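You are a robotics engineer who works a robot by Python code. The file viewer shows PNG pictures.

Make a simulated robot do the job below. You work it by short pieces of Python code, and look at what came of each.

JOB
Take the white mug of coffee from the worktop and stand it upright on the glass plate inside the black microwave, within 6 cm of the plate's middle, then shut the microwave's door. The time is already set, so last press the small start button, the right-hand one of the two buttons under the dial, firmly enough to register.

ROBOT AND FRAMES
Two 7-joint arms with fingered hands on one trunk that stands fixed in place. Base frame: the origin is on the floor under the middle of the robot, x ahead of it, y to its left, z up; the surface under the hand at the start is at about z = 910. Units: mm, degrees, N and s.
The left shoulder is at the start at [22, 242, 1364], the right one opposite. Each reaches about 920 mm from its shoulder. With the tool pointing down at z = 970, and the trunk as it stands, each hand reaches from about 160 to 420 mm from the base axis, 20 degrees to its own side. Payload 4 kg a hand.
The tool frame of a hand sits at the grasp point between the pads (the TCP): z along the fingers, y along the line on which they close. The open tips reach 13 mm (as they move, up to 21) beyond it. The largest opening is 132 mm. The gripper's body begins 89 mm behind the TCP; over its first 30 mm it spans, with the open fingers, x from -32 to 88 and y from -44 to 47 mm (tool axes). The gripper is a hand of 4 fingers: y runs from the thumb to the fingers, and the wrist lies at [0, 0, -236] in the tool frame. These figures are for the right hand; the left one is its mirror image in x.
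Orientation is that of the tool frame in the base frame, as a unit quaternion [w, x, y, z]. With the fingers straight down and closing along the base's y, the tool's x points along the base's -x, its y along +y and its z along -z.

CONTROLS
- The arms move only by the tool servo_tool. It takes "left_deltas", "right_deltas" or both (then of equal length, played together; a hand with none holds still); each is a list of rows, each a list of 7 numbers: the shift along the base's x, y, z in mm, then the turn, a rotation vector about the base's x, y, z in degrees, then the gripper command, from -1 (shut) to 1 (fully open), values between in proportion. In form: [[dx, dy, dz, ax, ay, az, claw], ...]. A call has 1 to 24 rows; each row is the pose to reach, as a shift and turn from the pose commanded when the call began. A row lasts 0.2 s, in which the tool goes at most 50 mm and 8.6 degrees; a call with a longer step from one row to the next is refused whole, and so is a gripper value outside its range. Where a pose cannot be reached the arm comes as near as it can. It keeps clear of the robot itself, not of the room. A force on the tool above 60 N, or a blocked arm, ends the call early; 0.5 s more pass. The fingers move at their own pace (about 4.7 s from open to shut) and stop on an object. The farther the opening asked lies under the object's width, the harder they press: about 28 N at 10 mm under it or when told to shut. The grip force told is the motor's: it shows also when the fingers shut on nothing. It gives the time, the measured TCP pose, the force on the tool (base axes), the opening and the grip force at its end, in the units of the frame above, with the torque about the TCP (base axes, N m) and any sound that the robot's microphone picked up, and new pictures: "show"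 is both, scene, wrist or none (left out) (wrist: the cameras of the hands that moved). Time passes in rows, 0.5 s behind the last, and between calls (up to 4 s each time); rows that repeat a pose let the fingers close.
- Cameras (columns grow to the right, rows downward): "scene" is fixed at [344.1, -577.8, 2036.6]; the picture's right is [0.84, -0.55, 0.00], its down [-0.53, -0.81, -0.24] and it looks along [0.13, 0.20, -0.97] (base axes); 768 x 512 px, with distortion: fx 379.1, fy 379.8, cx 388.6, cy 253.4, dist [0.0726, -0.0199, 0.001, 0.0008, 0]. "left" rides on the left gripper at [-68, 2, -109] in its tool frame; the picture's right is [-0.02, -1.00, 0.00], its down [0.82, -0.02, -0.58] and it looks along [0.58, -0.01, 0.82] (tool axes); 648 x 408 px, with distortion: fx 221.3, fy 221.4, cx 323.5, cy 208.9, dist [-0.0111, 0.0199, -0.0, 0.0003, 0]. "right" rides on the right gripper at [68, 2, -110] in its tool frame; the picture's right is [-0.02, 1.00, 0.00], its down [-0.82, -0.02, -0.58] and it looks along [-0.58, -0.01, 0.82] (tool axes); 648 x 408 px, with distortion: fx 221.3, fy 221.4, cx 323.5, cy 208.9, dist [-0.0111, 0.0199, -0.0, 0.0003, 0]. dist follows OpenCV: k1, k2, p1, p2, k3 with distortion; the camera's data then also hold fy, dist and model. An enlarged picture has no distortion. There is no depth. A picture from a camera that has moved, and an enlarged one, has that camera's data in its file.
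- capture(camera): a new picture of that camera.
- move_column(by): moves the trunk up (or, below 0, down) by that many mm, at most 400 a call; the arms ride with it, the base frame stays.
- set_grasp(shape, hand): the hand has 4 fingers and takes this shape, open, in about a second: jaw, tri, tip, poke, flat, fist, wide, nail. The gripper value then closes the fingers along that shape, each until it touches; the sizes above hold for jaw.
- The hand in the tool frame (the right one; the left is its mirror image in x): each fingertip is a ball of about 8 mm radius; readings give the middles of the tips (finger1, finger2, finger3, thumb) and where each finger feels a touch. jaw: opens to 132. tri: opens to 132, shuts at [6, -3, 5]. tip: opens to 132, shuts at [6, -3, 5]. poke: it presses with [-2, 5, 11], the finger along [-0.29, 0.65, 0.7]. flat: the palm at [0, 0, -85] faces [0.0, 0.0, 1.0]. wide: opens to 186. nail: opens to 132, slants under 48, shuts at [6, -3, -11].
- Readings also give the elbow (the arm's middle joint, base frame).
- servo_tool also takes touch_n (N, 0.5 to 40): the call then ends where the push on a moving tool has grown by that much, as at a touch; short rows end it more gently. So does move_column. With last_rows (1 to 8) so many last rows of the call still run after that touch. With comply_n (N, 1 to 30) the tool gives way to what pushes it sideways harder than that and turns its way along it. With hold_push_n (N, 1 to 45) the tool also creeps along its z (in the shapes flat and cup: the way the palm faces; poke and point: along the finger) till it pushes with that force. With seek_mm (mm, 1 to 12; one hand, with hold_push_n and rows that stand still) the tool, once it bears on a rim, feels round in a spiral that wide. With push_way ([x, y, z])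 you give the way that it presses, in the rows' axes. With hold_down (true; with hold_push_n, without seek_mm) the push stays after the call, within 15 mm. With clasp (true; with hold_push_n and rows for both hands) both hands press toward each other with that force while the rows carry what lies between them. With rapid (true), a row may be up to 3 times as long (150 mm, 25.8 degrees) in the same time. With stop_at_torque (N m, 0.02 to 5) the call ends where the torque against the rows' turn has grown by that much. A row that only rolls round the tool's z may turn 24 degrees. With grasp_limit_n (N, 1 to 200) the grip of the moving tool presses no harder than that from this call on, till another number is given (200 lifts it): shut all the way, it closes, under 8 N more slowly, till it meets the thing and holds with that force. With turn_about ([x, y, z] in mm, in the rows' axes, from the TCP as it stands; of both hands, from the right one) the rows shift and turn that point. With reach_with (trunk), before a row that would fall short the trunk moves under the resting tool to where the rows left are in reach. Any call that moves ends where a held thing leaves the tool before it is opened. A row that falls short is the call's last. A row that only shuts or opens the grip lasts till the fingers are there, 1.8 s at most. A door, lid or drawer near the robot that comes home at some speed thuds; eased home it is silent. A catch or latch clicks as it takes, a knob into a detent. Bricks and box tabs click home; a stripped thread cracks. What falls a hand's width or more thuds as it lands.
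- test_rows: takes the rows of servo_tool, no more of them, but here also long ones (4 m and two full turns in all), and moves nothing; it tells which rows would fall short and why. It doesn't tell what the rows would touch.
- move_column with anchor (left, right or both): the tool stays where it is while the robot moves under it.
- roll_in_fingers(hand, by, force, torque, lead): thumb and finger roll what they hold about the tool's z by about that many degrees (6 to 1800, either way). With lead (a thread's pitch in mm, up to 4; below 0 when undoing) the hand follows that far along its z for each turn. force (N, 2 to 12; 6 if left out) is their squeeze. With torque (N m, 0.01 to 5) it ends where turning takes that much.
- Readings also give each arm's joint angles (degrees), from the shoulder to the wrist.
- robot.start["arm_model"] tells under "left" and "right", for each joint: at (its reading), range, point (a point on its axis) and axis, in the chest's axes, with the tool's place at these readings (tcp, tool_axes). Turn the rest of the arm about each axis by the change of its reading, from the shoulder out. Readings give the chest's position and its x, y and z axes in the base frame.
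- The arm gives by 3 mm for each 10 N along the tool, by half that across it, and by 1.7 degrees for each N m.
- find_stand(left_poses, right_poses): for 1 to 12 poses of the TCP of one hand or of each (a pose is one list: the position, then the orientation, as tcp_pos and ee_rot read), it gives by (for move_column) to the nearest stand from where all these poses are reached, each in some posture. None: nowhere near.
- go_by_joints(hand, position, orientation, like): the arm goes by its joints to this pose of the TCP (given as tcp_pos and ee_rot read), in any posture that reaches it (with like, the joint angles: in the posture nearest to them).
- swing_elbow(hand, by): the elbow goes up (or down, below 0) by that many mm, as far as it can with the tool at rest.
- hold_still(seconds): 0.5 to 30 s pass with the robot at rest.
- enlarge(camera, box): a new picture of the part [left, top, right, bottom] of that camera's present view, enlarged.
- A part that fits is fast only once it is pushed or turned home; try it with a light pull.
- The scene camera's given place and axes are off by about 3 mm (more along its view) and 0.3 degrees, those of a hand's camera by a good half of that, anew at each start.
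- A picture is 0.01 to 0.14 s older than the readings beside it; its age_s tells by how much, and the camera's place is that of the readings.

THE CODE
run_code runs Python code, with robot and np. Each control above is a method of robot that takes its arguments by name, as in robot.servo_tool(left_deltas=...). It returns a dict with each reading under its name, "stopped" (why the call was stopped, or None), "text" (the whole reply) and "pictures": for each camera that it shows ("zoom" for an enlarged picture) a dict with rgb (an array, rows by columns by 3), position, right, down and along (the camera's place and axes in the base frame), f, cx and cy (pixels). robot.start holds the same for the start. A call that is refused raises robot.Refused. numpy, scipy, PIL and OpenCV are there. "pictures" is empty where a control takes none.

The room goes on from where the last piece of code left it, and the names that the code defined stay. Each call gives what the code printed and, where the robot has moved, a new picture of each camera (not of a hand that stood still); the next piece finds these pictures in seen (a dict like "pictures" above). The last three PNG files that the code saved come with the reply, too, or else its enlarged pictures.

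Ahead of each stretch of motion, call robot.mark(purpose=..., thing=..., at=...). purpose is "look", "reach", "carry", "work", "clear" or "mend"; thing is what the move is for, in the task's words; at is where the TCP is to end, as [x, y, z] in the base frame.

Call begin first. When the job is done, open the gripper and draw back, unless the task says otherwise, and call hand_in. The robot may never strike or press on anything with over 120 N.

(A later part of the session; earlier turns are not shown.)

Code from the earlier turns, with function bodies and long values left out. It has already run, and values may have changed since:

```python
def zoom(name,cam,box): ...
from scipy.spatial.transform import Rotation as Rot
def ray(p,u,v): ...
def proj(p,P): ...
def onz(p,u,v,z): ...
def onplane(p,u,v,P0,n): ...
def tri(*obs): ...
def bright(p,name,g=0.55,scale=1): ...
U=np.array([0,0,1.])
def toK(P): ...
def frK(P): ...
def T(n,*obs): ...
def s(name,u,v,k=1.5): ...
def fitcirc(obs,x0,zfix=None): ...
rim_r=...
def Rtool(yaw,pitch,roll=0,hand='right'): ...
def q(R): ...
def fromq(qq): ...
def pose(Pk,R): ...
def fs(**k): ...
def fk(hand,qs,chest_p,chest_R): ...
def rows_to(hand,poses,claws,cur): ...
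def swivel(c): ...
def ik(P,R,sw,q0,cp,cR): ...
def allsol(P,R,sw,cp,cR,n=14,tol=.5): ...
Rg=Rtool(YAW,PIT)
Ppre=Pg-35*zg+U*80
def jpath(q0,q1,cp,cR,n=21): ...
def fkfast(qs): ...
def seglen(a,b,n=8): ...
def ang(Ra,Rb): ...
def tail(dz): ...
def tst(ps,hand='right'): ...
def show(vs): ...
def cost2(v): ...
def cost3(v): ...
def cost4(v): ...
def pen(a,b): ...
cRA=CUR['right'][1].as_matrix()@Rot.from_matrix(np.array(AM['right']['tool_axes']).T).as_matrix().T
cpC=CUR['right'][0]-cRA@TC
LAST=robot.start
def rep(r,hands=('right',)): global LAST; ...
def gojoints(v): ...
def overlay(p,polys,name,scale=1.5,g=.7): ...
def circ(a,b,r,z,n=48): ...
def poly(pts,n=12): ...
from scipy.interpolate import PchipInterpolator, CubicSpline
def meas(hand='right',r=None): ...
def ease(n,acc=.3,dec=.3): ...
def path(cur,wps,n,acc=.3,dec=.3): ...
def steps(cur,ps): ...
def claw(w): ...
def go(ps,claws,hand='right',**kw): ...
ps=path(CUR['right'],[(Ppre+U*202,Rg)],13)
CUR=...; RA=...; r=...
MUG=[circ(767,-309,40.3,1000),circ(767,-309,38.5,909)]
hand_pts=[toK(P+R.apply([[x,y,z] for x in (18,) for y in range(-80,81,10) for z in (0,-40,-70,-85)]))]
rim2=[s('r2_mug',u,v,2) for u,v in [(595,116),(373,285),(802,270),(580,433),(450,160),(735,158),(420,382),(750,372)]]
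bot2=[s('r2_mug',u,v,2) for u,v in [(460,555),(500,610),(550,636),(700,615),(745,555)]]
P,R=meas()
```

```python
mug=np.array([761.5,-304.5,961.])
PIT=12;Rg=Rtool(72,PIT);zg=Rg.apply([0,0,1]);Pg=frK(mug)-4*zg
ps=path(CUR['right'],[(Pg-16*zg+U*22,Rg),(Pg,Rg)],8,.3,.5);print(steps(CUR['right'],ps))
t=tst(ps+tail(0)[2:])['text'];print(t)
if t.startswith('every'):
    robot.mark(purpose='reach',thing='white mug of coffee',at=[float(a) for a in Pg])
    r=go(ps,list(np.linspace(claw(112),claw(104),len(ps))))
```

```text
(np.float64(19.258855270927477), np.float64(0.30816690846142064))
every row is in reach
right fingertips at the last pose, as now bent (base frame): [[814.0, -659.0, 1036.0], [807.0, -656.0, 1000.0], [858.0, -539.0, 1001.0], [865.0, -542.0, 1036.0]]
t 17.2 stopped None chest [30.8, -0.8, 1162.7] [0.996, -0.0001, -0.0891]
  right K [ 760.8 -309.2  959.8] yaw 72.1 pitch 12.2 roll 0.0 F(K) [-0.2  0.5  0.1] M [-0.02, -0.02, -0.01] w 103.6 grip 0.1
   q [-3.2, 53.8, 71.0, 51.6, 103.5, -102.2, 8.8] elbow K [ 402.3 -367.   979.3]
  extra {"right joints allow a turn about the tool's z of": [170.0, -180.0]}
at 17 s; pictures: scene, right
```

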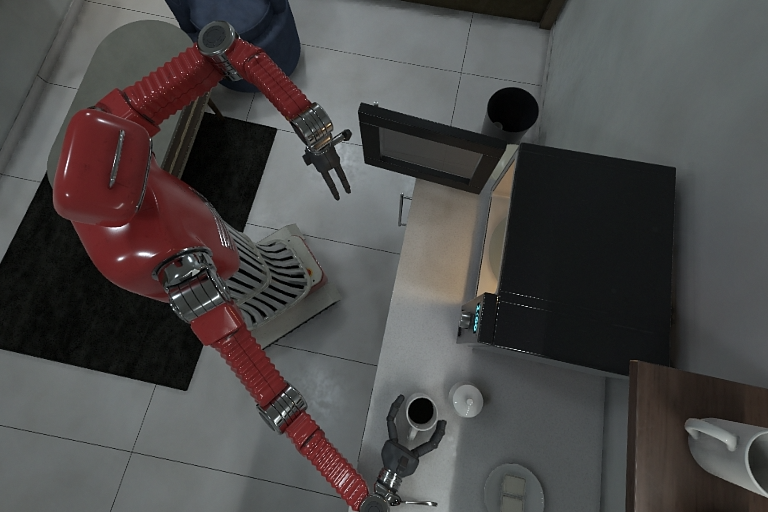

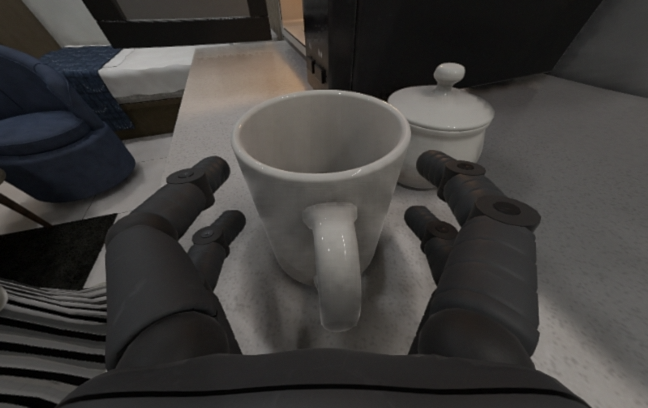

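```python
r=go([CUR['right']],-1)
print(r['text'])
bright(zoom('s3_mug','scene',[370,385,480,490]),'a.png',.6,1.5)
```

```text
t 19.5 stopped None chest [30.9, -0.8, 1162.7] [0.996, 0.0, -0.0892]
  right K [ 761.  -308.8  959.8] yaw 72.1 pitch 12.2 roll 0.0 F(K) [ 0.9  0.8 -0.6] M [-0.03, -0.03, 0.02] w 69.4 grip 27.7
   q [-3.1, 53.8, 71.0, 51.5, 103.5, -102.2, 8.7] elbow K [ 402.3 -367.   979.3]
  extra {'left_mean force': [0.05, -0.12, -0.02], 'right_mean force': [0.08, -0.25, 0.08], 'right_touch': [[19.0, 38.5, 4.6], [-17.4, 36.9, 4.3], [-18.1, -38.2, 6.0], [19.6, -40.6, 4.1]], "right joints allow a turn about the tool's z of": [170.0, -180.0]}
time_s: 19.5
left_tcp_pos: [466.6, -75.9, 1035.7]
left_ee_rot: [-0.001, 0.0, 1.0, 0.001]
left_contact_force: [-0.3, 0.2, -1.0]
left_mean force: [0.05, -0.12, -0.02]
left_moment: [-0.04, -0.02, -0.01]
left_gripper_width: 132.0
left_finger_force: 0.1
left_shape: jaw
left_fingertips: [[-17.2, 73.4, 5.4], [17.8, 74.1, 4.7], [17.9, -73.9, 5.1], [-17.8, -74.1, 5.2]]
left_joint angles: [104.1, 4.7, -82.9, 87.3, -81.2, 98.1, -6.3]
left_elbow: [390.8, 239.2, 1226.1]
right_tcp_pos: [322.4, -755.4, 959.8]
right_ee_rot: [-0.148, 0.756, 0.184, 0.61]
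right_contact_force: [1.2, 0.0, -0.6]
right_mean force: [0.08, -0.25, 0.08]
right_moment: [-0.03, -0.03, 0.02]
right_gripper_width: 69.4
right_finger_force: 27.7
right_shape: jaw
right_fingertips: [[18.1, 41.8, 4.6], [-17.7, 41.9, 5.0], [-18.1, -42.9, 4.9], [17.9, -43.8, 4.9]]
right_touch: [[19.0, 38.5, 4.6], [-17.4, 36.9, 4.3], [-18.1, -38.2, 6.0], [19.6, -40.6, 4.1]]
right_joint angles: [-3.1, 53.8, 71.0, 51.5, 103.5, -102.2, 8.7]
right_elbow: [26.9, -543.9, 979.3]
right joints allow a turn about the tool's z of: [170.0, -180.0]
trunk travel left (down, up): [-390.0, 365.0]
chest position: [30.9, -0.8, 1162.7]
chest axes: [[0.996, 0.0, -0.0892], [0.0001, 1.0, 0.0004], [0.0892, -0.0004, 0.996]]
s3_mug (512, 768, 3) 1929.4 201.4 -659.6
at 20 s; pictures: scene, right, a.png
```

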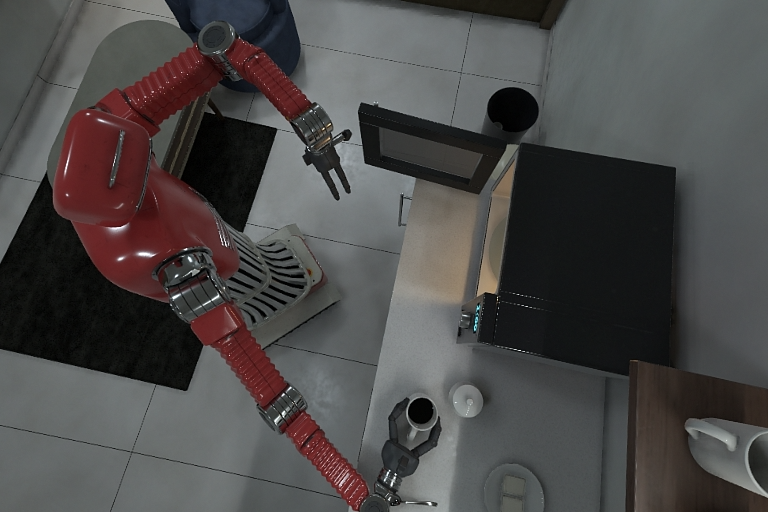

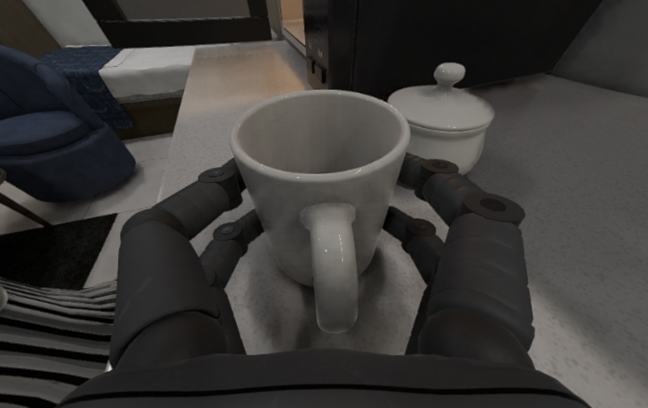

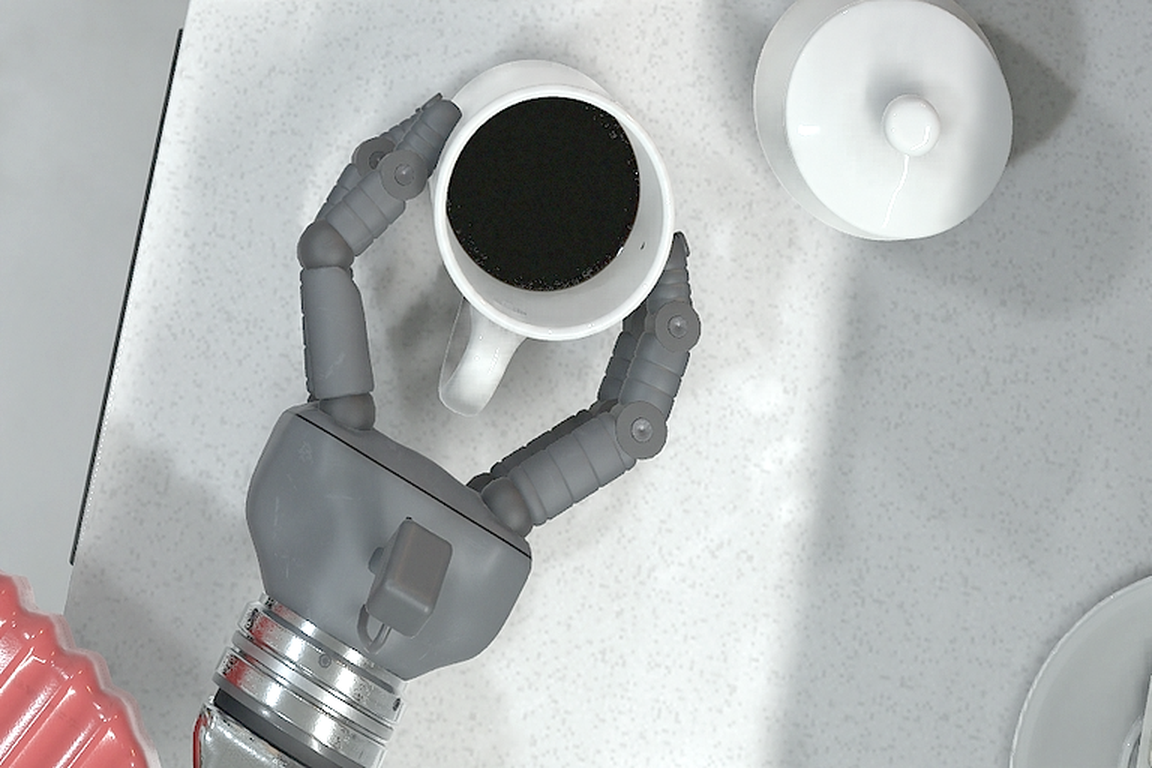

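```python
G0=seen['right']
plate=np.array([1028,173,967.])
Rp=Rtool(21,PIT);zp=Rp.apply([0,0,1])
Pplace=frK([1016,168.5,1018])
wps=[(frK(Pk),Rtool(yw,PIT)) for Pk,yw in [([758,-303,995],72),([738,-230,1032],68),([716,-70,1037],54),([730,35,1037],37),([785,80,1037],26)]]
ps=path(CUR['right'],wps,22,.3,.25);print(steps(CUR['right'],ps))
t=tst(ps+[(Pplace+U*19,Rp),(Pplace-U*10,Rp)])['text'];print(t)
if t.startswith('every'):
    robot.mark(purpose='carry',thing='white mug of coffee',at=[float(a) for a in Pplace])
    r=go(ps,-1)
```

```text
(np.float64(29.038020084462776), np.float64(4.714971125340354))
every row is in reach
right fingertips at the last pose, as now bent (base frame): [[831.0, -639.0, 1024.0], [824.0, -636.0, 988.0], [858.0, -558.0, 989.0], [865.0, -560.0, 1024.0]]
t 24.4 stopped None chest [31.5, -0.7, 1163.7] [0.996, 0.0001, -0.0894]
  right K [ 785.8   81.  1035.5] yaw 26.1 pitch 12.3 roll -0.1 F(K) [-0.1  0.  -3.6] M [-0.03, 0.01, -0.01] w 69.4 grip 28.0
   q [22.6, 16.4, 21.9, 119.4, 9.8, -63.4, 91.9] elbow K [ 370.4 -129.1  853. ]
  extra {'right_touch': [[18.4, 37.6, 3.8], [-18.5, 36.4, 3.9], [-17.5, -38.2, 5.3], [18.7, -39.7, 5.5]], "right joints allow a turn about the tool's z of": [100.0, -350.0]}
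at 24 s; pictures: scene, right
```

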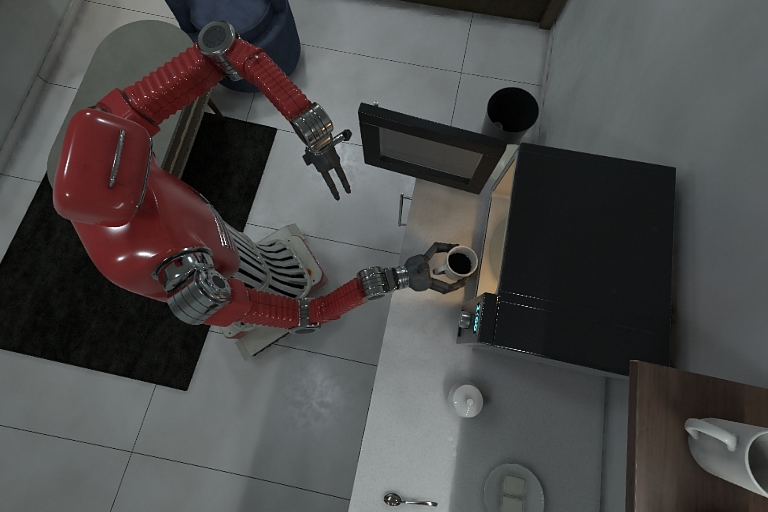

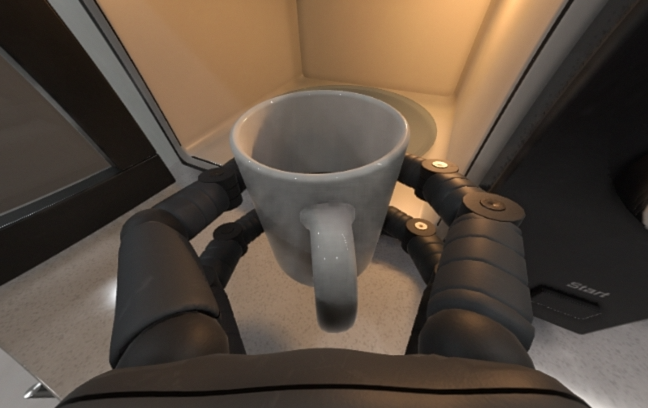

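```python
def calib(r=None):
    r=r or LAST;qs=np.array(r['right_joint angles']);P,R=meas('right',r)
    a,b,c=fk('right',qs,np.zeros(3),np.eye(3));cR=R.as_matrix()@Rot.from_matrix(b).as_matrix().T
    return qs,P-cR@a,cR
qs,cpN,cRN=calib();c=fk('right',qs,cpN,cRN)[2];print('swivel',swivel(c),toK(c[[1,3,5]]))
def edge_clear(c):
    pts=toK(np.linspace(c[3],c[5],40));d=np.hypot(np.maximum(0,627-pts[:,0]),np.maximum(0,pts[:,2]-910));return d.min(),d.argmin()/39
for sw in (0,swivel(c),30):
    x=qs
    for Pk,yw in [([850,105,1036],23),([900,125,1036],21),([950,145,1036],21),([985,157,1036],21),([1016,168,1036],21),([1016,168,1015],21),([960,148,1028],21),([900,125,1040],21)]:
        x,e=ik(frK(Pk),Rtool(yw,PIT),sw,x,cpN,cRN);c2=fk('right',x,cpN,cRN)[2];print(round(sw),Pk,toK(c2[3]),np.round(edge_clear(c2),2),x)
R3=seen['right']
bright(zoom('r3_btn','right',[510,255,648,345]),'a.png',.6,1.5)
MODEL2=[circ(1028,173,150,966),poly([[864,5,950],[864,342,950],[864,342,1174],[864,5,1174]],20)]
overlay(R3,MODEL2,'b.png',2)
bright(zoom('s4','scene',[200,220,500,360]),'c.png',.6,1.5)
```

```text
swivel 8.014514239518167 [[ 206.6 -136.1 1163.2]
 [ 374.8 -124.4  850.8]
 [ 578.5  -20.7 1085.8]]
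0 [850, 105, 1036] [400.6 -68.2 873.9] [123.9   0.6] [ 33.2  12.7  22.3 105.1   4.3 -57.6  86.9]
0 [900, 125, 1036] [430.3 -52.6 900.6] [108.1   0.5] [ 40.   14.6  19.7  92.4   0.6 -51.7  89.5]
0 [950, 145, 1036] [461.3 -40.4 935.2] [102.    0.4] [ 47.7  17.   17.5  77.6   0.5 -44.6  89.5]
0 [985, 157, 1036] [483.1 -32.8 966.1] [107.1   0.4] [ 53.9  18.8  15.7  65.4   0.8 -38.7  89.3]
0 [1016, 168, 1036] [ 503.   -25.6 1002.2] [122.2   0.3] [ 60.9  20.6  13.4  52.    1.  -32.1  89. ]
0 [1016, 168, 1015] [499.8 -26.8 995.6] [111.8   0.3] [ 59.6  20.3  13.8  50.6   1.1 -29.5  88.9]
0 [960, 148, 1028] [465.2 -39.3 940.2] [98.5  0.4] [ 48.7  17.3  17.3  74.    0.7 -42.1  89.4]
0 [900, 125, 1040] [431.9 -52.  902.2] [109.9   0.5] [ 40.4  14.7  19.6  92.5   0.6 -52.2  89.5]
8 [850, 105, 1036] [ 412.6 -101.   876.3] [121.3   0.6] [ 31.   18.5  17.7 105.1   4.6 -57.1  94.7]
8 [900, 125, 1036] [441.5 -81.7 902.8] [105.7   0.5] [ 38.3  19.9  14.5  92.4   1.2 -51.6  97.1]
8 [950, 145, 1036] [470.8 -64.9 937.1] [100.2   0.4] [ 46.4  21.6  11.6  77.6   1.4 -44.5  96.9]
8 [985, 157, 1036] [490.9 -53.3 967.6] [106.    0.3] [ 53.   22.9   9.2  65.4   1.8 -38.6  96.5]
8 [1016, 168, 1036] [ 509.   -41.4 1003.4] [121.8   0.3] [ 60.2  23.9   6.4  52.    2.3 -32.   95.9]
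8 [1016, 168, 1015] [505.7 -42.1 996.8] [111.7   0.3] [ 59.   23.5   6.7  50.6   2.  -29.4  96.2]
8 [960, 148, 1028] [474.2 -62.7 942. ] [97.   0.4] [ 47.5  21.8  11.2  74.    1.4 -42.   96.9]
8 [900, 125, 1040] [443.1 -81.1 904.3] [107.4   0.5] [ 38.7  20.   14.4  92.5   1.3 -52.1  97.1]
30 [850, 105, 1036] [ 447.4 -184.5  907. ] [120.7   0.5] [ 27.3  34.9   5.1 105.1   5.2 -55.6 116.4]
30 [900, 125, 1036] [ 473.6 -155.7  930.2] [107.2   0.4] [ 36.2  35.   -0.5  92.4   2.7 -51.  118.2]
30 [950, 145, 1036] [ 497.7 -127.4  960.3] [104.9   0.3] [ 45.6  34.8  -5.7  77.6   3.4 -43.9 117.4]
30 [985, 157, 1036] [ 513.2 -105.6  987. ] [112.6   0.3] [ 53.   34.3  -9.7  65.4   4.4 -37.9 116.3]
30 [1016, 168, 1036] [ 526.   -81.7 1018.3] [129.1   0.3] [ 60.9  33.1 -14.   52.    5.7 -31.3 114.9]
30 [1016, 168, 1015] [ 522.5  -80.9 1011.1] [119.    0.3] [ 59.6  32.5 -13.6  50.6   4.2 -28.9 116.2]
30 [960, 148, 1028] [ 500.1 -122.1  964. ] [102.4   0.3] [ 46.9  34.5  -6.6  74.    3.2 -41.5 117.5]
30 [900, 125, 1040] [ 475.1 -155.3  931.8] [108.8   0.4] [ 36.6  35.2  -0.5  92.5   2.9 -51.5 118. ]
r3_btn (411, 648, 3) 1000.1 -786.9 -197.3
s4 (512, 768, 3) 982.6 481.3 162.1
at 24 s; pictures: a.png, b.png, c.png
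```

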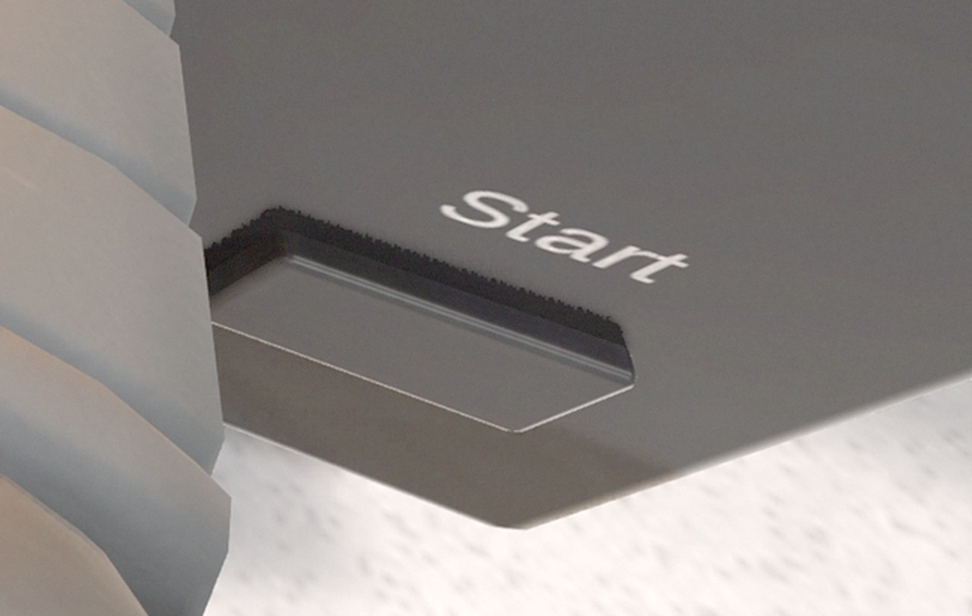

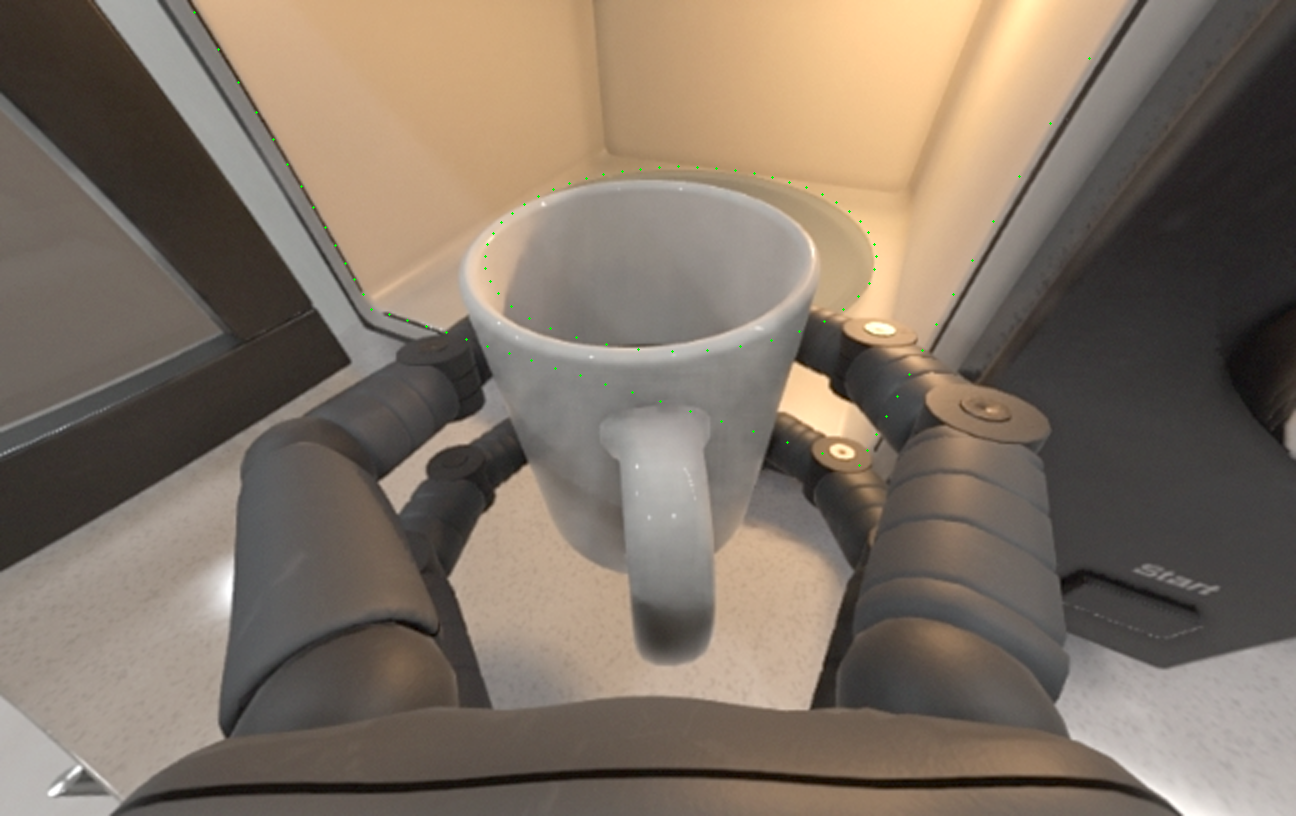

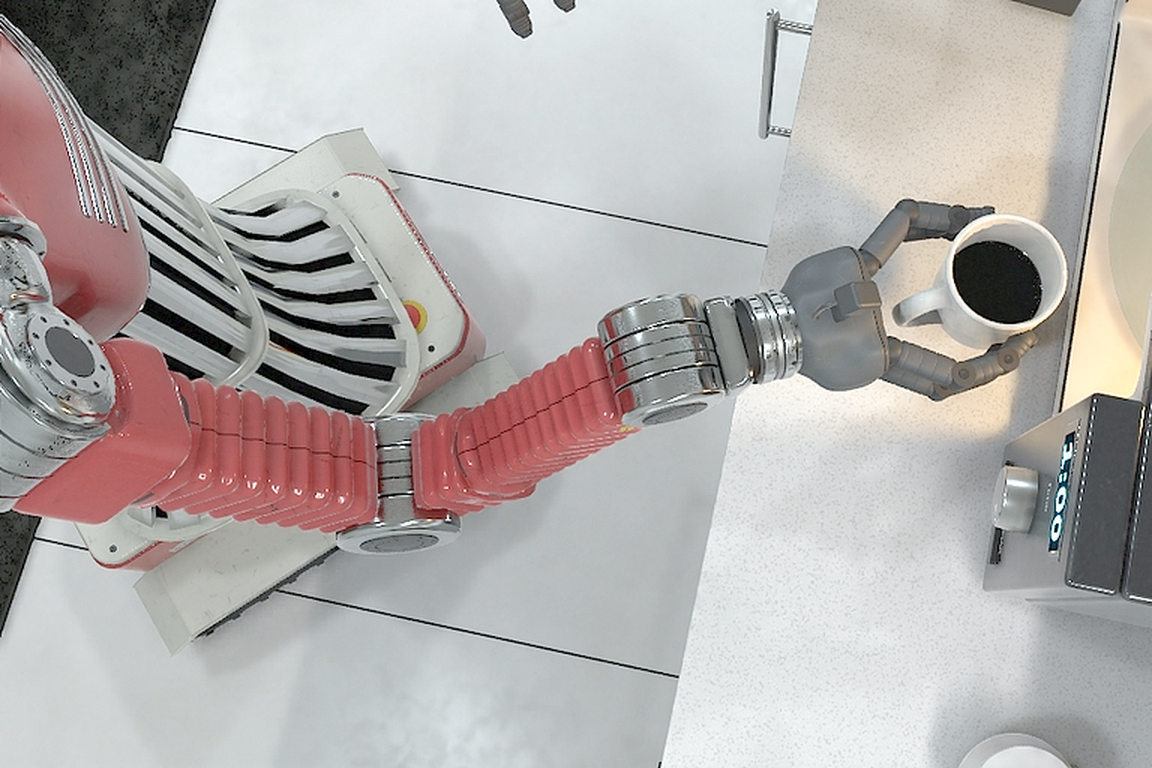

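```python
Pplace=frK([1020,169,1015])
Rp=Rtool(21,PIT)
wps=[(frK(Pk),Rtool(yw,PIT)) for Pk,yw in [([880,116,1036],22.5),([990,158,1034],21),([1020,169,1026],21)]]
ps=path(CUR['right'],wps,14,.3,.4);print(steps(CUR['right'],ps))
dn=[(frK([1020,169,z]),Rp) for z in np.arange(1024,1003,-2.)]
t=tst(ps+dn[-1:])['text'];print(t)
if t.startswith('every'):
    robot.mark(purpose='carry',thing='white mug of coffee',at=[float(a) for a in Pplace])
    r=go(ps,-1)
    F=np.array(r['right_contact_force'])
    if not r['stopped'] and np.linalg.norm(F-[0,0,-3.6])<2.5:
        r=go(dn,-1,touch_n=2.5);print(r['text'][-900:])
```

```text
(np.float64(26.200866046164887), np.float64(0.9198101246012754))
every row is in reach
right fingertips at the last pose, as now bent (base frame): [[834.0, -642.0, 1020.0], [827.0, -639.0, 984.0], [861.0, -561.0, 985.0], [869.0, -563.0, 1020.0]]
t 28.3 stopped None chest [31.8, -0.6, 1163.6] [0.996, 0.0001, -0.0897]
  right K [1020.9  167.8 1025.4] yaw 21.3 pitch 12.2 roll -0.2 F(K) [ 0.3 -0.1 -4.8] M [0.04, 0.01, -0.02] w 69.4 grip 27.7
   q [61.1, 20.7, 13.7, 49.8, 2.2, -30.4, 87.8] elbow K [ 499.   -32.6 1007.7]
  extra {'right_touch': [[17.7, 37.7, 3.5], [-18.1, 37.3, 3.9], [-17.4, -38.1, 6.6], [19.9, -39.7, 4.9]], "right joints allow a turn about the tool's z of": [220.0, -360.0]}
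t 30.4 stopped stopped in row 8 (right hand): the force on the tool changed by as much as was asked; the commanded pose now lies on the row's line, as far along as the tool got chest [31.6, -0.3, 1163.7] [0.996, 0.0001, -0.0895]
  right K [1020.2  167.3 1013.1] yaw 21.3 pitch 12.2 roll -0.0 F(K) [ 0.2  0.8 -1.1] M [-0.08, -0.01, 0.01] w 69.4 grip 27.7
   q [60.3, 20.5, 13.9, 49.0, 2.4, -28.8, 87.6] elbow K [ 494.8  -34.9 1003.4]
  extra {'right_touch': [[17.5, 38.6, 3.9], [-18.3, 37.1, 3.9], [-17.3, -37.9, 6.3], [19.2, -40.4, 4.6]], "right joints allow a turn about the tool's z of": [220.0, -360.0], 'stopped in row 8 (right hand)': "the force on the tool changed by as much as was asked; the commanded pose now lies on the row's line, as far along as the tool got"}
os: [841.8, -600.1, 1013.1]
right_ee_rot: [0.128, 0.762, -0.159, 0.615]
right_contact_force: [0.7, 0.4, -1.1]
right_moment: [-0.08, -0.01, 0.01]
right_gripper_width: 69.4
right_finger_force: 27.7
right_shape: jaw
right_fingertips: [[18.1, 41.8, 4.6], [-17.7, 41.9, 5.0], [-18.1, -42.9, 4.9], [17.9, -43.8, 4.9]]
right_touch: [[17.5, 38.6, 3.9], [-18.3, 37.1, 3.9], [-17.3, -37.9, 6.3], [19.2, -40.4, 4.6]]
right_joint angles: [60.3, 20.5, 13.9, 49.0, 2.4, -28.8, 87.6]
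right_elbow: [326.5, -373.4, 1003.4]
right joints allow a turn about the tool's z of: [220.0, -360.0]
trunk travel left (down, up): [-390.0, 365.0]
chest position: [31.6, -0.3, 1163.7]
chest axes: [[0.996, 0.0001, -0.0895], [0.0, 1.0, 0.0004], [0.0895, -0.0004, 0.996]]
stopped in row 8 (right hand): the force on the tool changed by as much as was asked; the commanded pose now lies on the row's line, as far along as the tool got
at 30 s; pictures: scene, right
```

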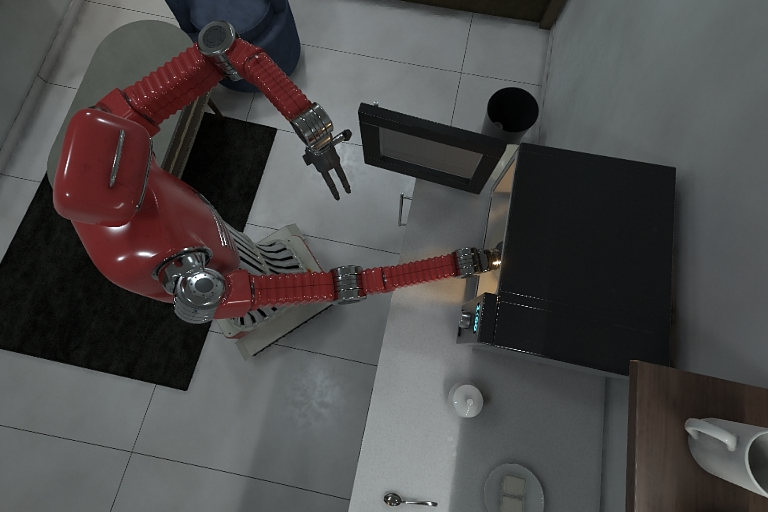

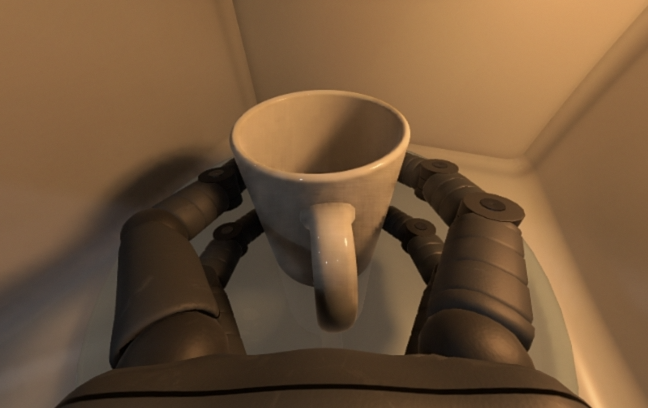

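```python
Pout=frK([800,82,1040])
robot.mark(purpose='clear',thing='white mug of coffee',at=[float(a) for a in Pout])
r=go([CUR['right']],claw(110))
if r['right_gripper_width']>100:
    CUR['left']=meas('left')
    ps=path(CUR['right'],[(frK([950,140,1022]),Rp),(Pout,Rtool(23,PIT))],11,.35,.3)
    pl=path(CUR['left'],[(CUR['left'][0]+frK([-115,35,0]),CUR['left'][1])],11)
    rr=rows_to('right',ps,[claw(110)]*11,CUR['right']);rl=rows_to('left',pl,[1]*11,CUR['left'])
    t=robot.test_rows(right_deltas=rr,left_deltas=rl)['text'];print(steps(CUR['right'],ps),t)
    if t.startswith('every'):
        r=robot.servo_tool(right_deltas=rr,left_deltas=rl);rep(r,('right','left'))
        CUR['right']=ps[-1] if not r['stopped'] else meas();CUR['left']=meas('left')
```

```text
t 32.3 stopped None chest [31.4, -0.3, 1163.7] [0.996, 0.0001, -0.0893]
  right K [1020.6  168.5 1014.1] yaw 21.3 pitch 12.1 roll -0.2 F(K) [-0.1 -0.2  0.1] M [0.01, 0.01, -0.01] w 109.0 grip 0.0
   q [60.5, 20.6, 13.9, 48.8, 2.3, -28.8, 87.7] elbow K [ 497.3  -34.1 1004.2]
  extra {'left_mean force': [0.1, 0.01, 0.0], 'right_mean force': [-0.07, 0.28, -0.68], "right joints allow a turn about the tool's z of": [220.0, -360.0]}
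(np.float64(30.38418301284315), np.float64(0.5116456469882681)) every row is in reach
left fingertips at the last pose, as now bent (base frame): [[425.0, 104.0, 1031.0], [389.0, 104.0, 1031.0], [389.0, -44.0, 1031.0], [425.0, -44.0, 1031.0]]
right fingertips at the last pose, as now bent (base frame): [[612.0, -566.0, 1057.0], [606.0, -563.0, 1022.0], [651.0, -447.0, 1022.0], [658.0, -450.0, 1057.0]]
t 35.7 stopped None chest [31.2, -0.2, 1164.0] [0.996, 0.0001, -0.089]
  right K [ 801.5   84.3 1041. ] yaw 22.8 pitch 12.1 roll -0.1 F(K) [ 0.1 -0.1  1.1] M [0.03, 0.02, -0.03] w 109.4 grip 0.1
   q [26.7, 12.9, 22.1, 116.9, 4.2, -63.7, 90.6] elbow K [375.  -98.5 857.7]
  left K [ 268.   308.  1037.3] yaw 179.8 pitch 89.8 roll 0.1 F(K) [ 0.3 -0.6 -0.1] M [0.0, 0.02, 0.02] w 132.0 grip 0.0
   q [103.5, 22.9, -80.3, 112.3, -77.7, 98.9, 1.0] elbow K [  18.1  515.3 1219.8]
  extra {"left joints allow a turn about the tool's z of": [170.0, -220.0], "right joints allow a turn about the tool's z of": [90.0, -350.0]}
at 36 s; pictures: scene, right, left
```

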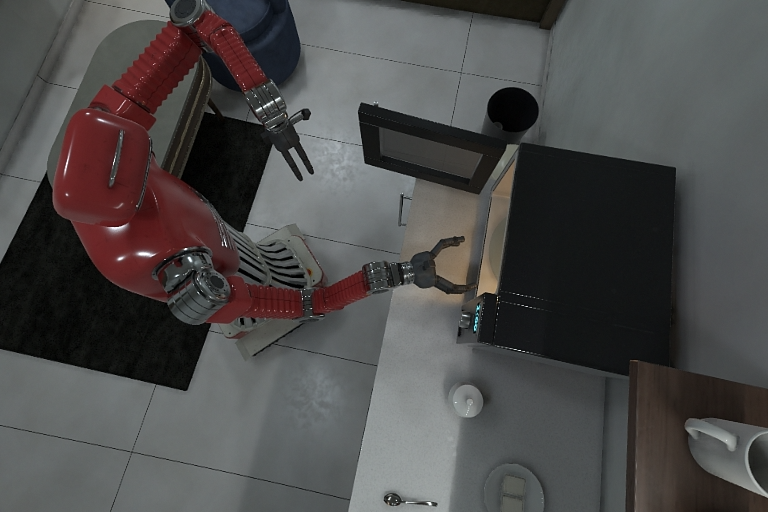

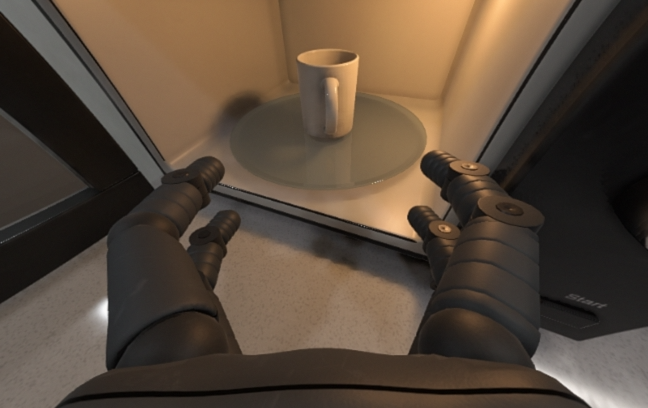

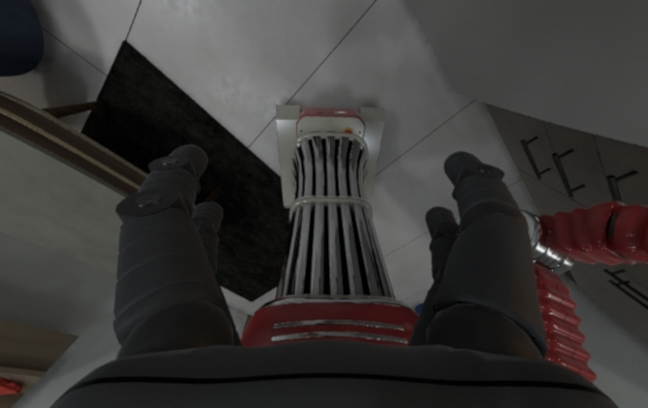

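```python
R4=seen['right']
overlay(zoom('r4_mug','right',[215,40,445,195]),[circ(1026,172,150,964),circ(1025,170,38,964,24),circ(1025,170,40,1056,24)],'a.png',2)
H=np.array([833.,367.])
def doorframe(phi):
    f=np.radians(phi);return np.array([-np.sin(f),-np.cos(f)]),np.array([-np.cos(f),np.sin(f)])
def sd_door(Pk,phi):
    e,n=doorframe(phi);d=Pk[:,:2]-H
    L=np.c_[d@e-186,d@n+14.5,Pk[:,2]-1063.5];qd=np.abs(L)-[186,14.5,135.5]
    return np.linalg.norm(np.maximum(qd,0),axis=1)+np.minimum(qd.max(1),0)
chain=np.array([[8,5,8],[14,-17,9],[40,-35,10],[27,-87,10]],float)
ch=np.concatenate([np.linspace(chain[i],chain[i+1],5) for i in range(3)])
SPH=np.array([[x,sg*y,z,r_] for x in (-18,18) for sg in (-1,1) for y,z,r_ in ch]+[[x,y,z,12] for x in(-22,22) for y in(-35,35) for z in(-100,-125)]+[[-42,0,-105,12],[75,0,-112,18]])
def contact(phi,r_,z,R,gap=0):
    e,n=doorframe(phi);off=toK(R.apply(SPH[:,:3]))
    for d in np.arange(120,-40,-.5):
        Pk=np.r_[H+e*r_+n*d,z]
        if (sd_door(Pk+off,phi)-SPH[:,3]).min()<=gap:return Pk,d
PH=[95,80,65,50,35,20,10,0]
fy=PchipInterpolator(PH[::-1],[62,57,50,42,32,22,15,10][::-1]);fp=PchipInterpolator(PH[::-1],[64,63,59,53,45,38,34,32][::-1])
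fz=PchipInterpolator([0,40,95],[1166,1164,1160]);fr=PchipInterpolator([0,50,95],[265,245,240])
def doorpose(phi,gap=0):
    R=Rtool(float(fy(phi)),float(fp(phi)));Pk,d=contact(phi,float(fr(phi)),float(fz(phi)),R,gap);return frK(Pk),R,d
qs,cpN,cRN=calib()
for sw in (10,50):
  x=qs
  for phi in PH:
    P,R,d=doorpose(phi);x,e=ik(P,R,sw,x,cpN,cRN);c=fk('right',x,cpN,cRN)[2]
    print(sw,phi,toK(P),d,x,round(e,1),'el',toK(c[3]),'arm-door %.0f'%sd_door(toK(np.linspace(c[3],c[5],30)),phi).min())
P0,Rd0,_=doorpose(95,14)
wreach=[(frK([755,110,1130]),Rtool(30,24)),(frK([670,270,1240]),Rtool(48,48)),(frK([610,400,1240]),Rtool(60,60)),(P0,Rd0)]
print(toK(P0),tst(wreach+[doorpose(p)[:2] for p in PH])['text'])
```

```text
r4_mug (411, 648, 3) 586.8 306.8 447.3
10 95 [ 599.   446.2 1160. ] 58.5 [  89.2   -5.9  -10.1   53.4   13.8 -110.6   89.9] 0.0 el [ 428.1  141.2 1155.8] arm-door 130
10 80 [ 585.1  386.7 1161.2] 62.5 [  85.9   10.5  -30.1   74.7   40.1 -115.   110.7] 12.4 el [ 490.9   75.  1131.5] arm-door 105
10 65 [ 587.8  318.9 1162.4] 60.0 [  84.2   24.8  -36.7   93.    51.5 -115.   126.2] 17.9 el [ 532.6    0.9 1123.3] arm-door 83
10 50 [ 612.5  248.6 1163.4] 51.0 [  79.8   35.7  -34.2  106.3   51.8 -115.   133.3] 19.1 el [ 551.4  -66.1 1107.7] arm-door 78
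10 35 [ 656.3  187.  1164.3] 41.5 [  71.3   41.4  -25.5  114.3   42.1 -115.   133.3] 17.5 el [ 551.4 -111.  1076.3] arm-door 106
10 20 [ 722.8  135.9 1165.1] 24.5 [  60.4   33.6   -7.8  113.7   18.3 -115.   117.6] 9.6 el [ 528.7  -88.9 1017.8] arm-door 162
10 10 [ 764.3  115.4 1165.6] 24.0 [  59.    21.1    3.3  110.1   -3.6 -111.5  102.5] 0.0 el [500.1 -28.  992.4] arm-door 216
10 0 [ 810.5  102.  1166. ] 22.5 [  59.9   22.6    3.8  103.    -6.7 -104.3  104. ] 0.0 el [506.  -34.6 998.7] arm-door 238
50 95 [ 599.   446.2 1160. ] 58.5 [  97.3    9.1  -46.7   53.4   53.8 -100.3  105.8] 0.0 el [ 480.7   87.3 1196.1] arm-door 150
50 80 [ 585.1  386.7 1161.2] 62.5 [  91.8   17.8  -44.6   74.8   55.1 -108.3  118.2] 0.0 el [ 513.3   43.7 1163.9] arm-door 124
50 65 [ 587.8  318.9 1162.4] 60.0 [  86.9   27.   -41.4   92.9   55.4 -113.   128.8] 0.0 el [ 538.    -9.1 1137.9] arm-door 91
50 50 [ 612.5  248.6 1163.4] 51.0 [  81.8   36.8  -37.1  106.2   53.6 -114.4  135. ] 0.0 el [ 553.7  -70.8 1117.6] arm-door 81
50 35 [ 656.3  187.  1164.3] 41.5 [  75.3   45.3  -31.9  114.1   46.4 -112.6  137.8] 0.0 el [ 556.8 -127.6 1097.8] arm-door 111
50 20 [ 722.8  135.9 1165.1] 24.5 [  68.9   51.2  -27.4  113.5   36.9 -107.   136.7] 0.0 el [ 552.4 -170.  1083.3] arm-door 162
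50 10 [ 764.3  115.4 1165.6] 24.0 [  66.8   51.9  -26.7  110.1   29.  -103.8  137.1] 0.0 el [ 550.3 -176.4 1077. ] arm-door 204
50 0 [ 810.5  102.  1166. ] 22.5 [ 67.6  51.9 -28.  103.   24.2 -99.2 136.5] 0.0 el [ 551.  -175.3 1079.6] arm-door 237
[ 600.4  462.6 1160. ] every row is in reach
right fingertips at the last pose, as now bent (base frame): [[624.0, -557.0, 1179.0], [609.0, -547.0, 1148.0], [680.0, -444.0, 1149.0], [696.0, -455.0, 1179.0]]
at 36 s; pictures: scene, a.png
```

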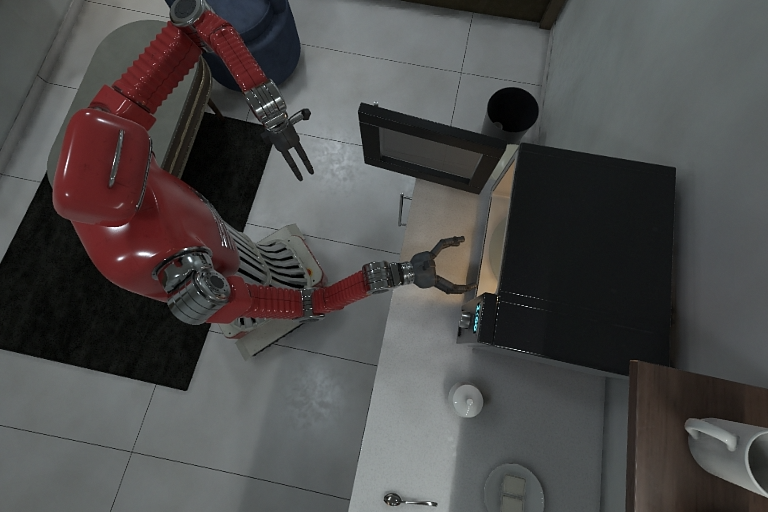

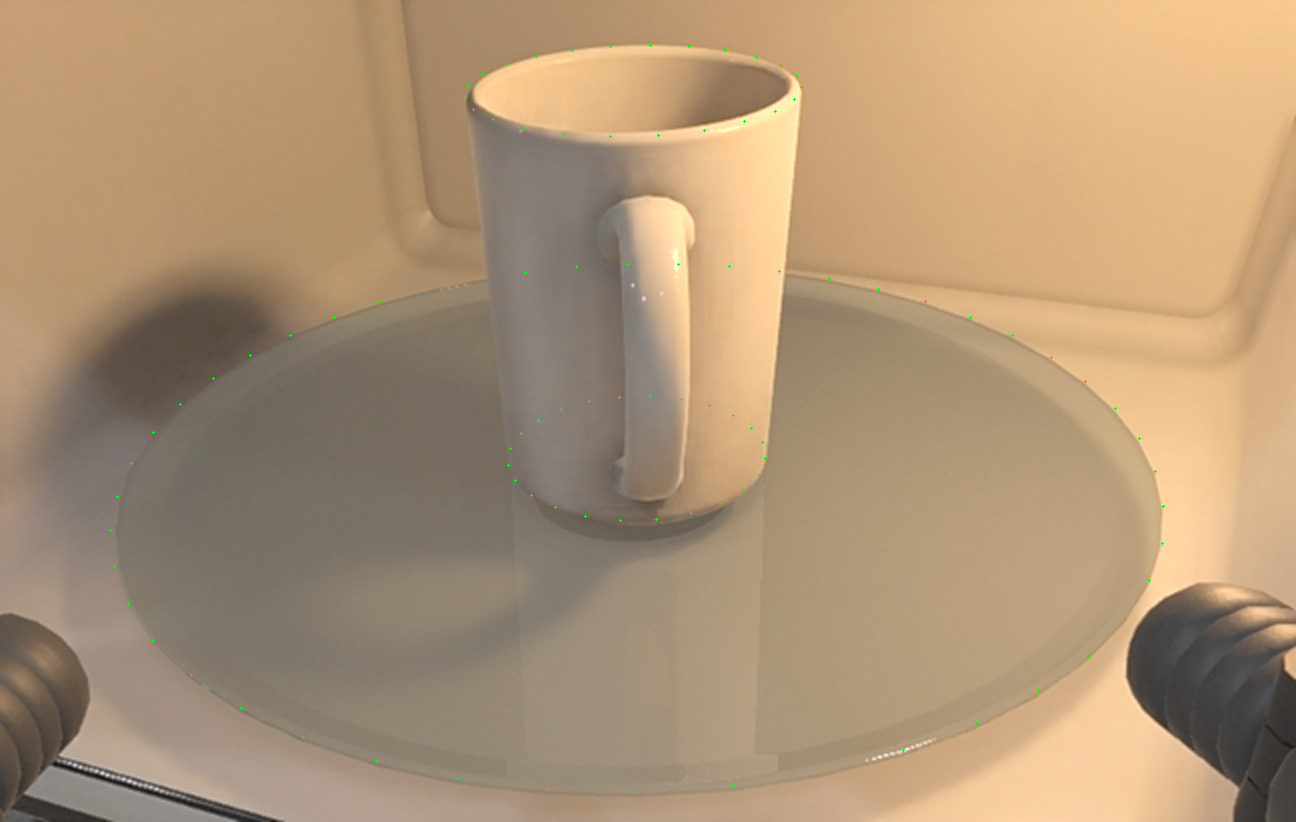

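```python
fy=PchipInterpolator(PH[::-1],[60,55,48,40,30,21,14,10][::-1]);fp=PchipInterpolator(PH[::-1],[70,68,63,56,47,39,34,32][::-1])
for sw in (5,40):
  x=qs
  for phi in PH:
    P,R,d=doorpose(phi);x,e=ik(P,R,sw,x,cpC,cRA);c=fk('right',x,cpC,cRA)[2]
    print(sw,phi,toK(P),d,x,round(e,1),'el',toK(c[3]),'arm-door %.0f'%sd_door(toK(np.linspace(c[3],c[5],30)),phi).min(),'any %.0f'%min(sd_door(toK(np.linspace(c[3],c[5],30)),p_).min() for p_ in np.linspace(0,phi,20)))
P0,Rd0,_=doorpose(95,14);print(toK(P0),ik(P0,Rd0,20,qs,cpC,cRA))
wreach=[(frK([700,240,1255]),Rtool(44,46)),(frK([612,395,1240]),Rtool(58,66)),(P0,Rd0)]
print(tst([(P-U*200,R) for P,R in wreach+[doorpose(p)[:2] for p in PH]])['text'])
```

```text
5 95 [ 598.8  443.2 1160. ] 55.5 [ 67.4  -7.5  -8.7  52.6   6.5 -99.1  88.1] 0.0 el [ 395.9  120.9 1250.2] arm-door 159 any 104
5 80 [ 585.4  384.8 1161.2] 60.5 [  56.4   -4.4   -9.1   76.1    5.5 -109.4   92.3] 0.0 el [ 390.8   89.7 1187.5] arm-door 112 any 86
5 65 [ 588.2  318.  1162.4] 59.0 [  47.    -0.5   -7.4   95.3    3.8 -114.2   95.8] 0.0 el [ 386.    49.6 1138.7] arm-door 90 any 90
5 50 [ 613.2  247.8 1163.4] 50.0 [  39.     4.    -3.   109.1    1.7 -113.2   97.3] 0.0 el [ 383.     4.3 1103.1] arm-door 109 any 109
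5 35 [ 656.7  186.7 1164.3] 41.0 [  32.1    7.4    2.5  116.3   -2.3 -105.5   99.2] 0.0 el [ 375.5  -36.4 1078.1] arm-door 157 any 157
5 20 [ 722.8  135.9 1165.1] 24.5 [ 29.   10.4   8.6 114.3  -5.5 -93.7 100.6] 0.0 el [ 378.   -64.  1070.1] arm-door 198 any 198
5 10 [ 764.3  115.4 1165.6] 24.0 [ 28.9  11.1  10.1 109.8 -10.8 -85.5 104.4] 0.0 el [ 381.2  -68.7 1070.8] arm-door 226 any 226
5 0 [ 810.5  102.  1166. ] 22.5 [ 31.8  13.   11.5 102.  -12.8 -79.6 106.4] 0.0 el [ 398.8  -67.7 1083.1] arm-door 238 any 238
40 95 [ 598.8  443.2 1160. ] 55.5 [ 73.5   5.9 -40.4  52.6  39.3 -92.9 102.8] 0.0 el [ 451.4   81.2 1278.4] arm-door 169 any 113
40 80 [ 585.4  384.8 1161.2] 60.5 [  64.6   14.4  -38.3   76.1   38.4 -101.   113.6] 0.0 el [ 472.8   27.6 1230. ] arm-door 145 any 93
40 65 [ 588.2  318.  1162.4] 59.0 [  55.8   22.7  -34.1   95.4   35.8 -105.   122.4] 0.0 el [ 483.6  -32.9 1191.6] arm-door 114 any 97
40 50 [ 613.2  247.8 1163.4] 50.0 [  46.4   30.4  -27.3  109.1   30.9 -104.8  127.1] 0.0 el [ 483.9  -97.8 1162.5] arm-door 115 any 115
40 35 [ 656.7  186.7 1164.3] 41.0 [  36.6   35.6  -19.7  116.3   21.9 -100.1  130.1] 0.0 el [ 472.2 -152.3 1140.5] arm-door 144 any 144
40 20 [ 722.8  135.9 1165.1] 24.5 [ 30.1  38.5 -12.8 114.3  13.7 -91.5 130.8] 0.0 el [ 462.1 -187.2 1131.4] arm-door 189 any 189
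40 10 [ 764.3  115.4 1165.6] 24.0 [ 29.4  38.6 -12.1 109.8   6.2 -86.7 133.9] 0.0 el [ 460.5 -189.6 1129.9] arm-door 225 any 225
40 0 [ 810.5  102.  1166. ] 22.5 [ 32.   39.  -12.2 102.    3.8 -81.8 134.7] 0.0 el [ 468.6 -184.4 1138.7] arm-door 238 any 238
[ 600.   457.2 1160. ] (array([ 71.7,  -3. , -22.2,  46.5,  20.4, -94.5,  94.3]), np.float64(2.7823924493389357e-13))
every row is in reach
right fingertips at the last pose, as now bent (base frame): [[624.0, -557.0, 979.0], [609.0, -547.0, 948.0], [680.0, -444.0, 949.0], [696.0, -455.0, 979.0]]
at 36 s; pictures: scene
```

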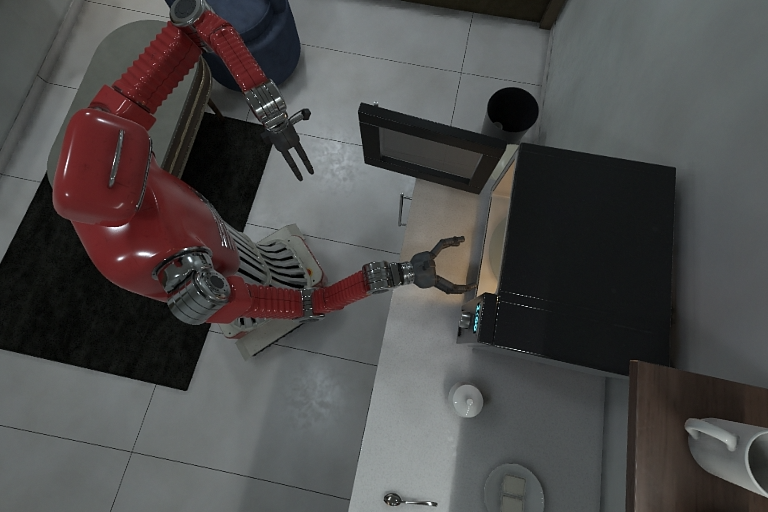

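```python
fr=PchipInterpolator([0,30,65,95],[258,265,272,258])
fp=PchipInterpolator(PH[::-1],[68,65,60,53,45,38,34,32][::-1])
P0,Rd0,_=doorpose(95,13)
robot.mark(purpose='reach',thing="microwave's door",at=[float(a) for a in P0])
r=robot.move_column(by=210);rep(r,('right','left'));CUR={h:meas(h) for h in ('left','right')}
k0=toK(P0)
wreach=[(frK([690,255,1255]),Rtool(42,44)),(frK([k0[0]+12,k0[1]-35,1238]),Rtool(58,66)),(P0,Rd0)]
ps=path(CUR['right'],wreach,17,.25,.35);print(k0,steps(CUR['right'],ps))
print('gap',np.array([(sd_door(toK(P+R.apply(SPH[:,:3])),95)-SPH[:,3]).min() for P,R in ps]))
t=tst(wreach+[doorpose(p)[:2] for p in PH])['text'];print(t)
if t.startswith('every') and not r['stopped'] and CUR['right'][0][2]>1235:
    r=go(ps,-1)
```

```text
t 38.9 stopped None chest [13.4, 0.4, 1373.5] [0.9999, 0.0, -0.0151]
  right K [ 801.    83.5 1249.4] yaw 22.7 pitch 12.1 roll -0.0 F(K) [-1.1  0.6  0. ] M [-0.01, 0.02, 0.0] w 109.4 grip 0.1
   q [31.7, -2.1, 32.9, 113.5, 2.5, -62.7, 70.2] elbow K [ 336.5  -12.6 1085. ]
  left K [ 268.6  309.7 1246. ] yaw -161.8 pitch 89.7 roll 0.1 F(K) [-0.6 -0.1  0.7] M [0.01, 0.0, 0.04] w 132.0 grip 0.0
   q [94.1, 21.8, -75.6, 109.2, -81.6, 103.7, -1.3] elbow K [  15.1  500.1 1406.3]
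[ 582.1  459.2 1160. ] (np.float64(39.83569099534433), np.float64(6.814617820110961))
gap [229.9 221.5 205.7 184.5 159.5 131.2 103.8  78.7  54.5  34.4  27.5  23.3  26.5  15.4  12.7  12.5  12.7]
every row is in reach
right fingertips at the last pose, as now bent (base frame): [[628.0, -553.0, 1180.0], [613.0, -542.0, 1149.0], [683.0, -439.0, 1149.0], [699.0, -450.0, 1180.0]]
t 42.8 stopped None chest [13.8, 0.1, 1374.0] [0.9999, 0.0001, -0.0151]
  right K [ 581.4  459.9 1161.6] yaw 61.1 pitch 67.8 roll -0.4 F(K) [-0.  -0.3 -0.4] M [0.0, 0.01, 0.0] w 13.8 grip 0.0
   q [64.7, -14.6, 1.9, 54.5, -6.2, -96.8, 83.6] elbow K [ 350.6  134.8 1255.2]
  extra {"right joints allow a turn about the tool's z of": [50.0, -280.0]}
at 43 s; pictures: scene, right, left
```

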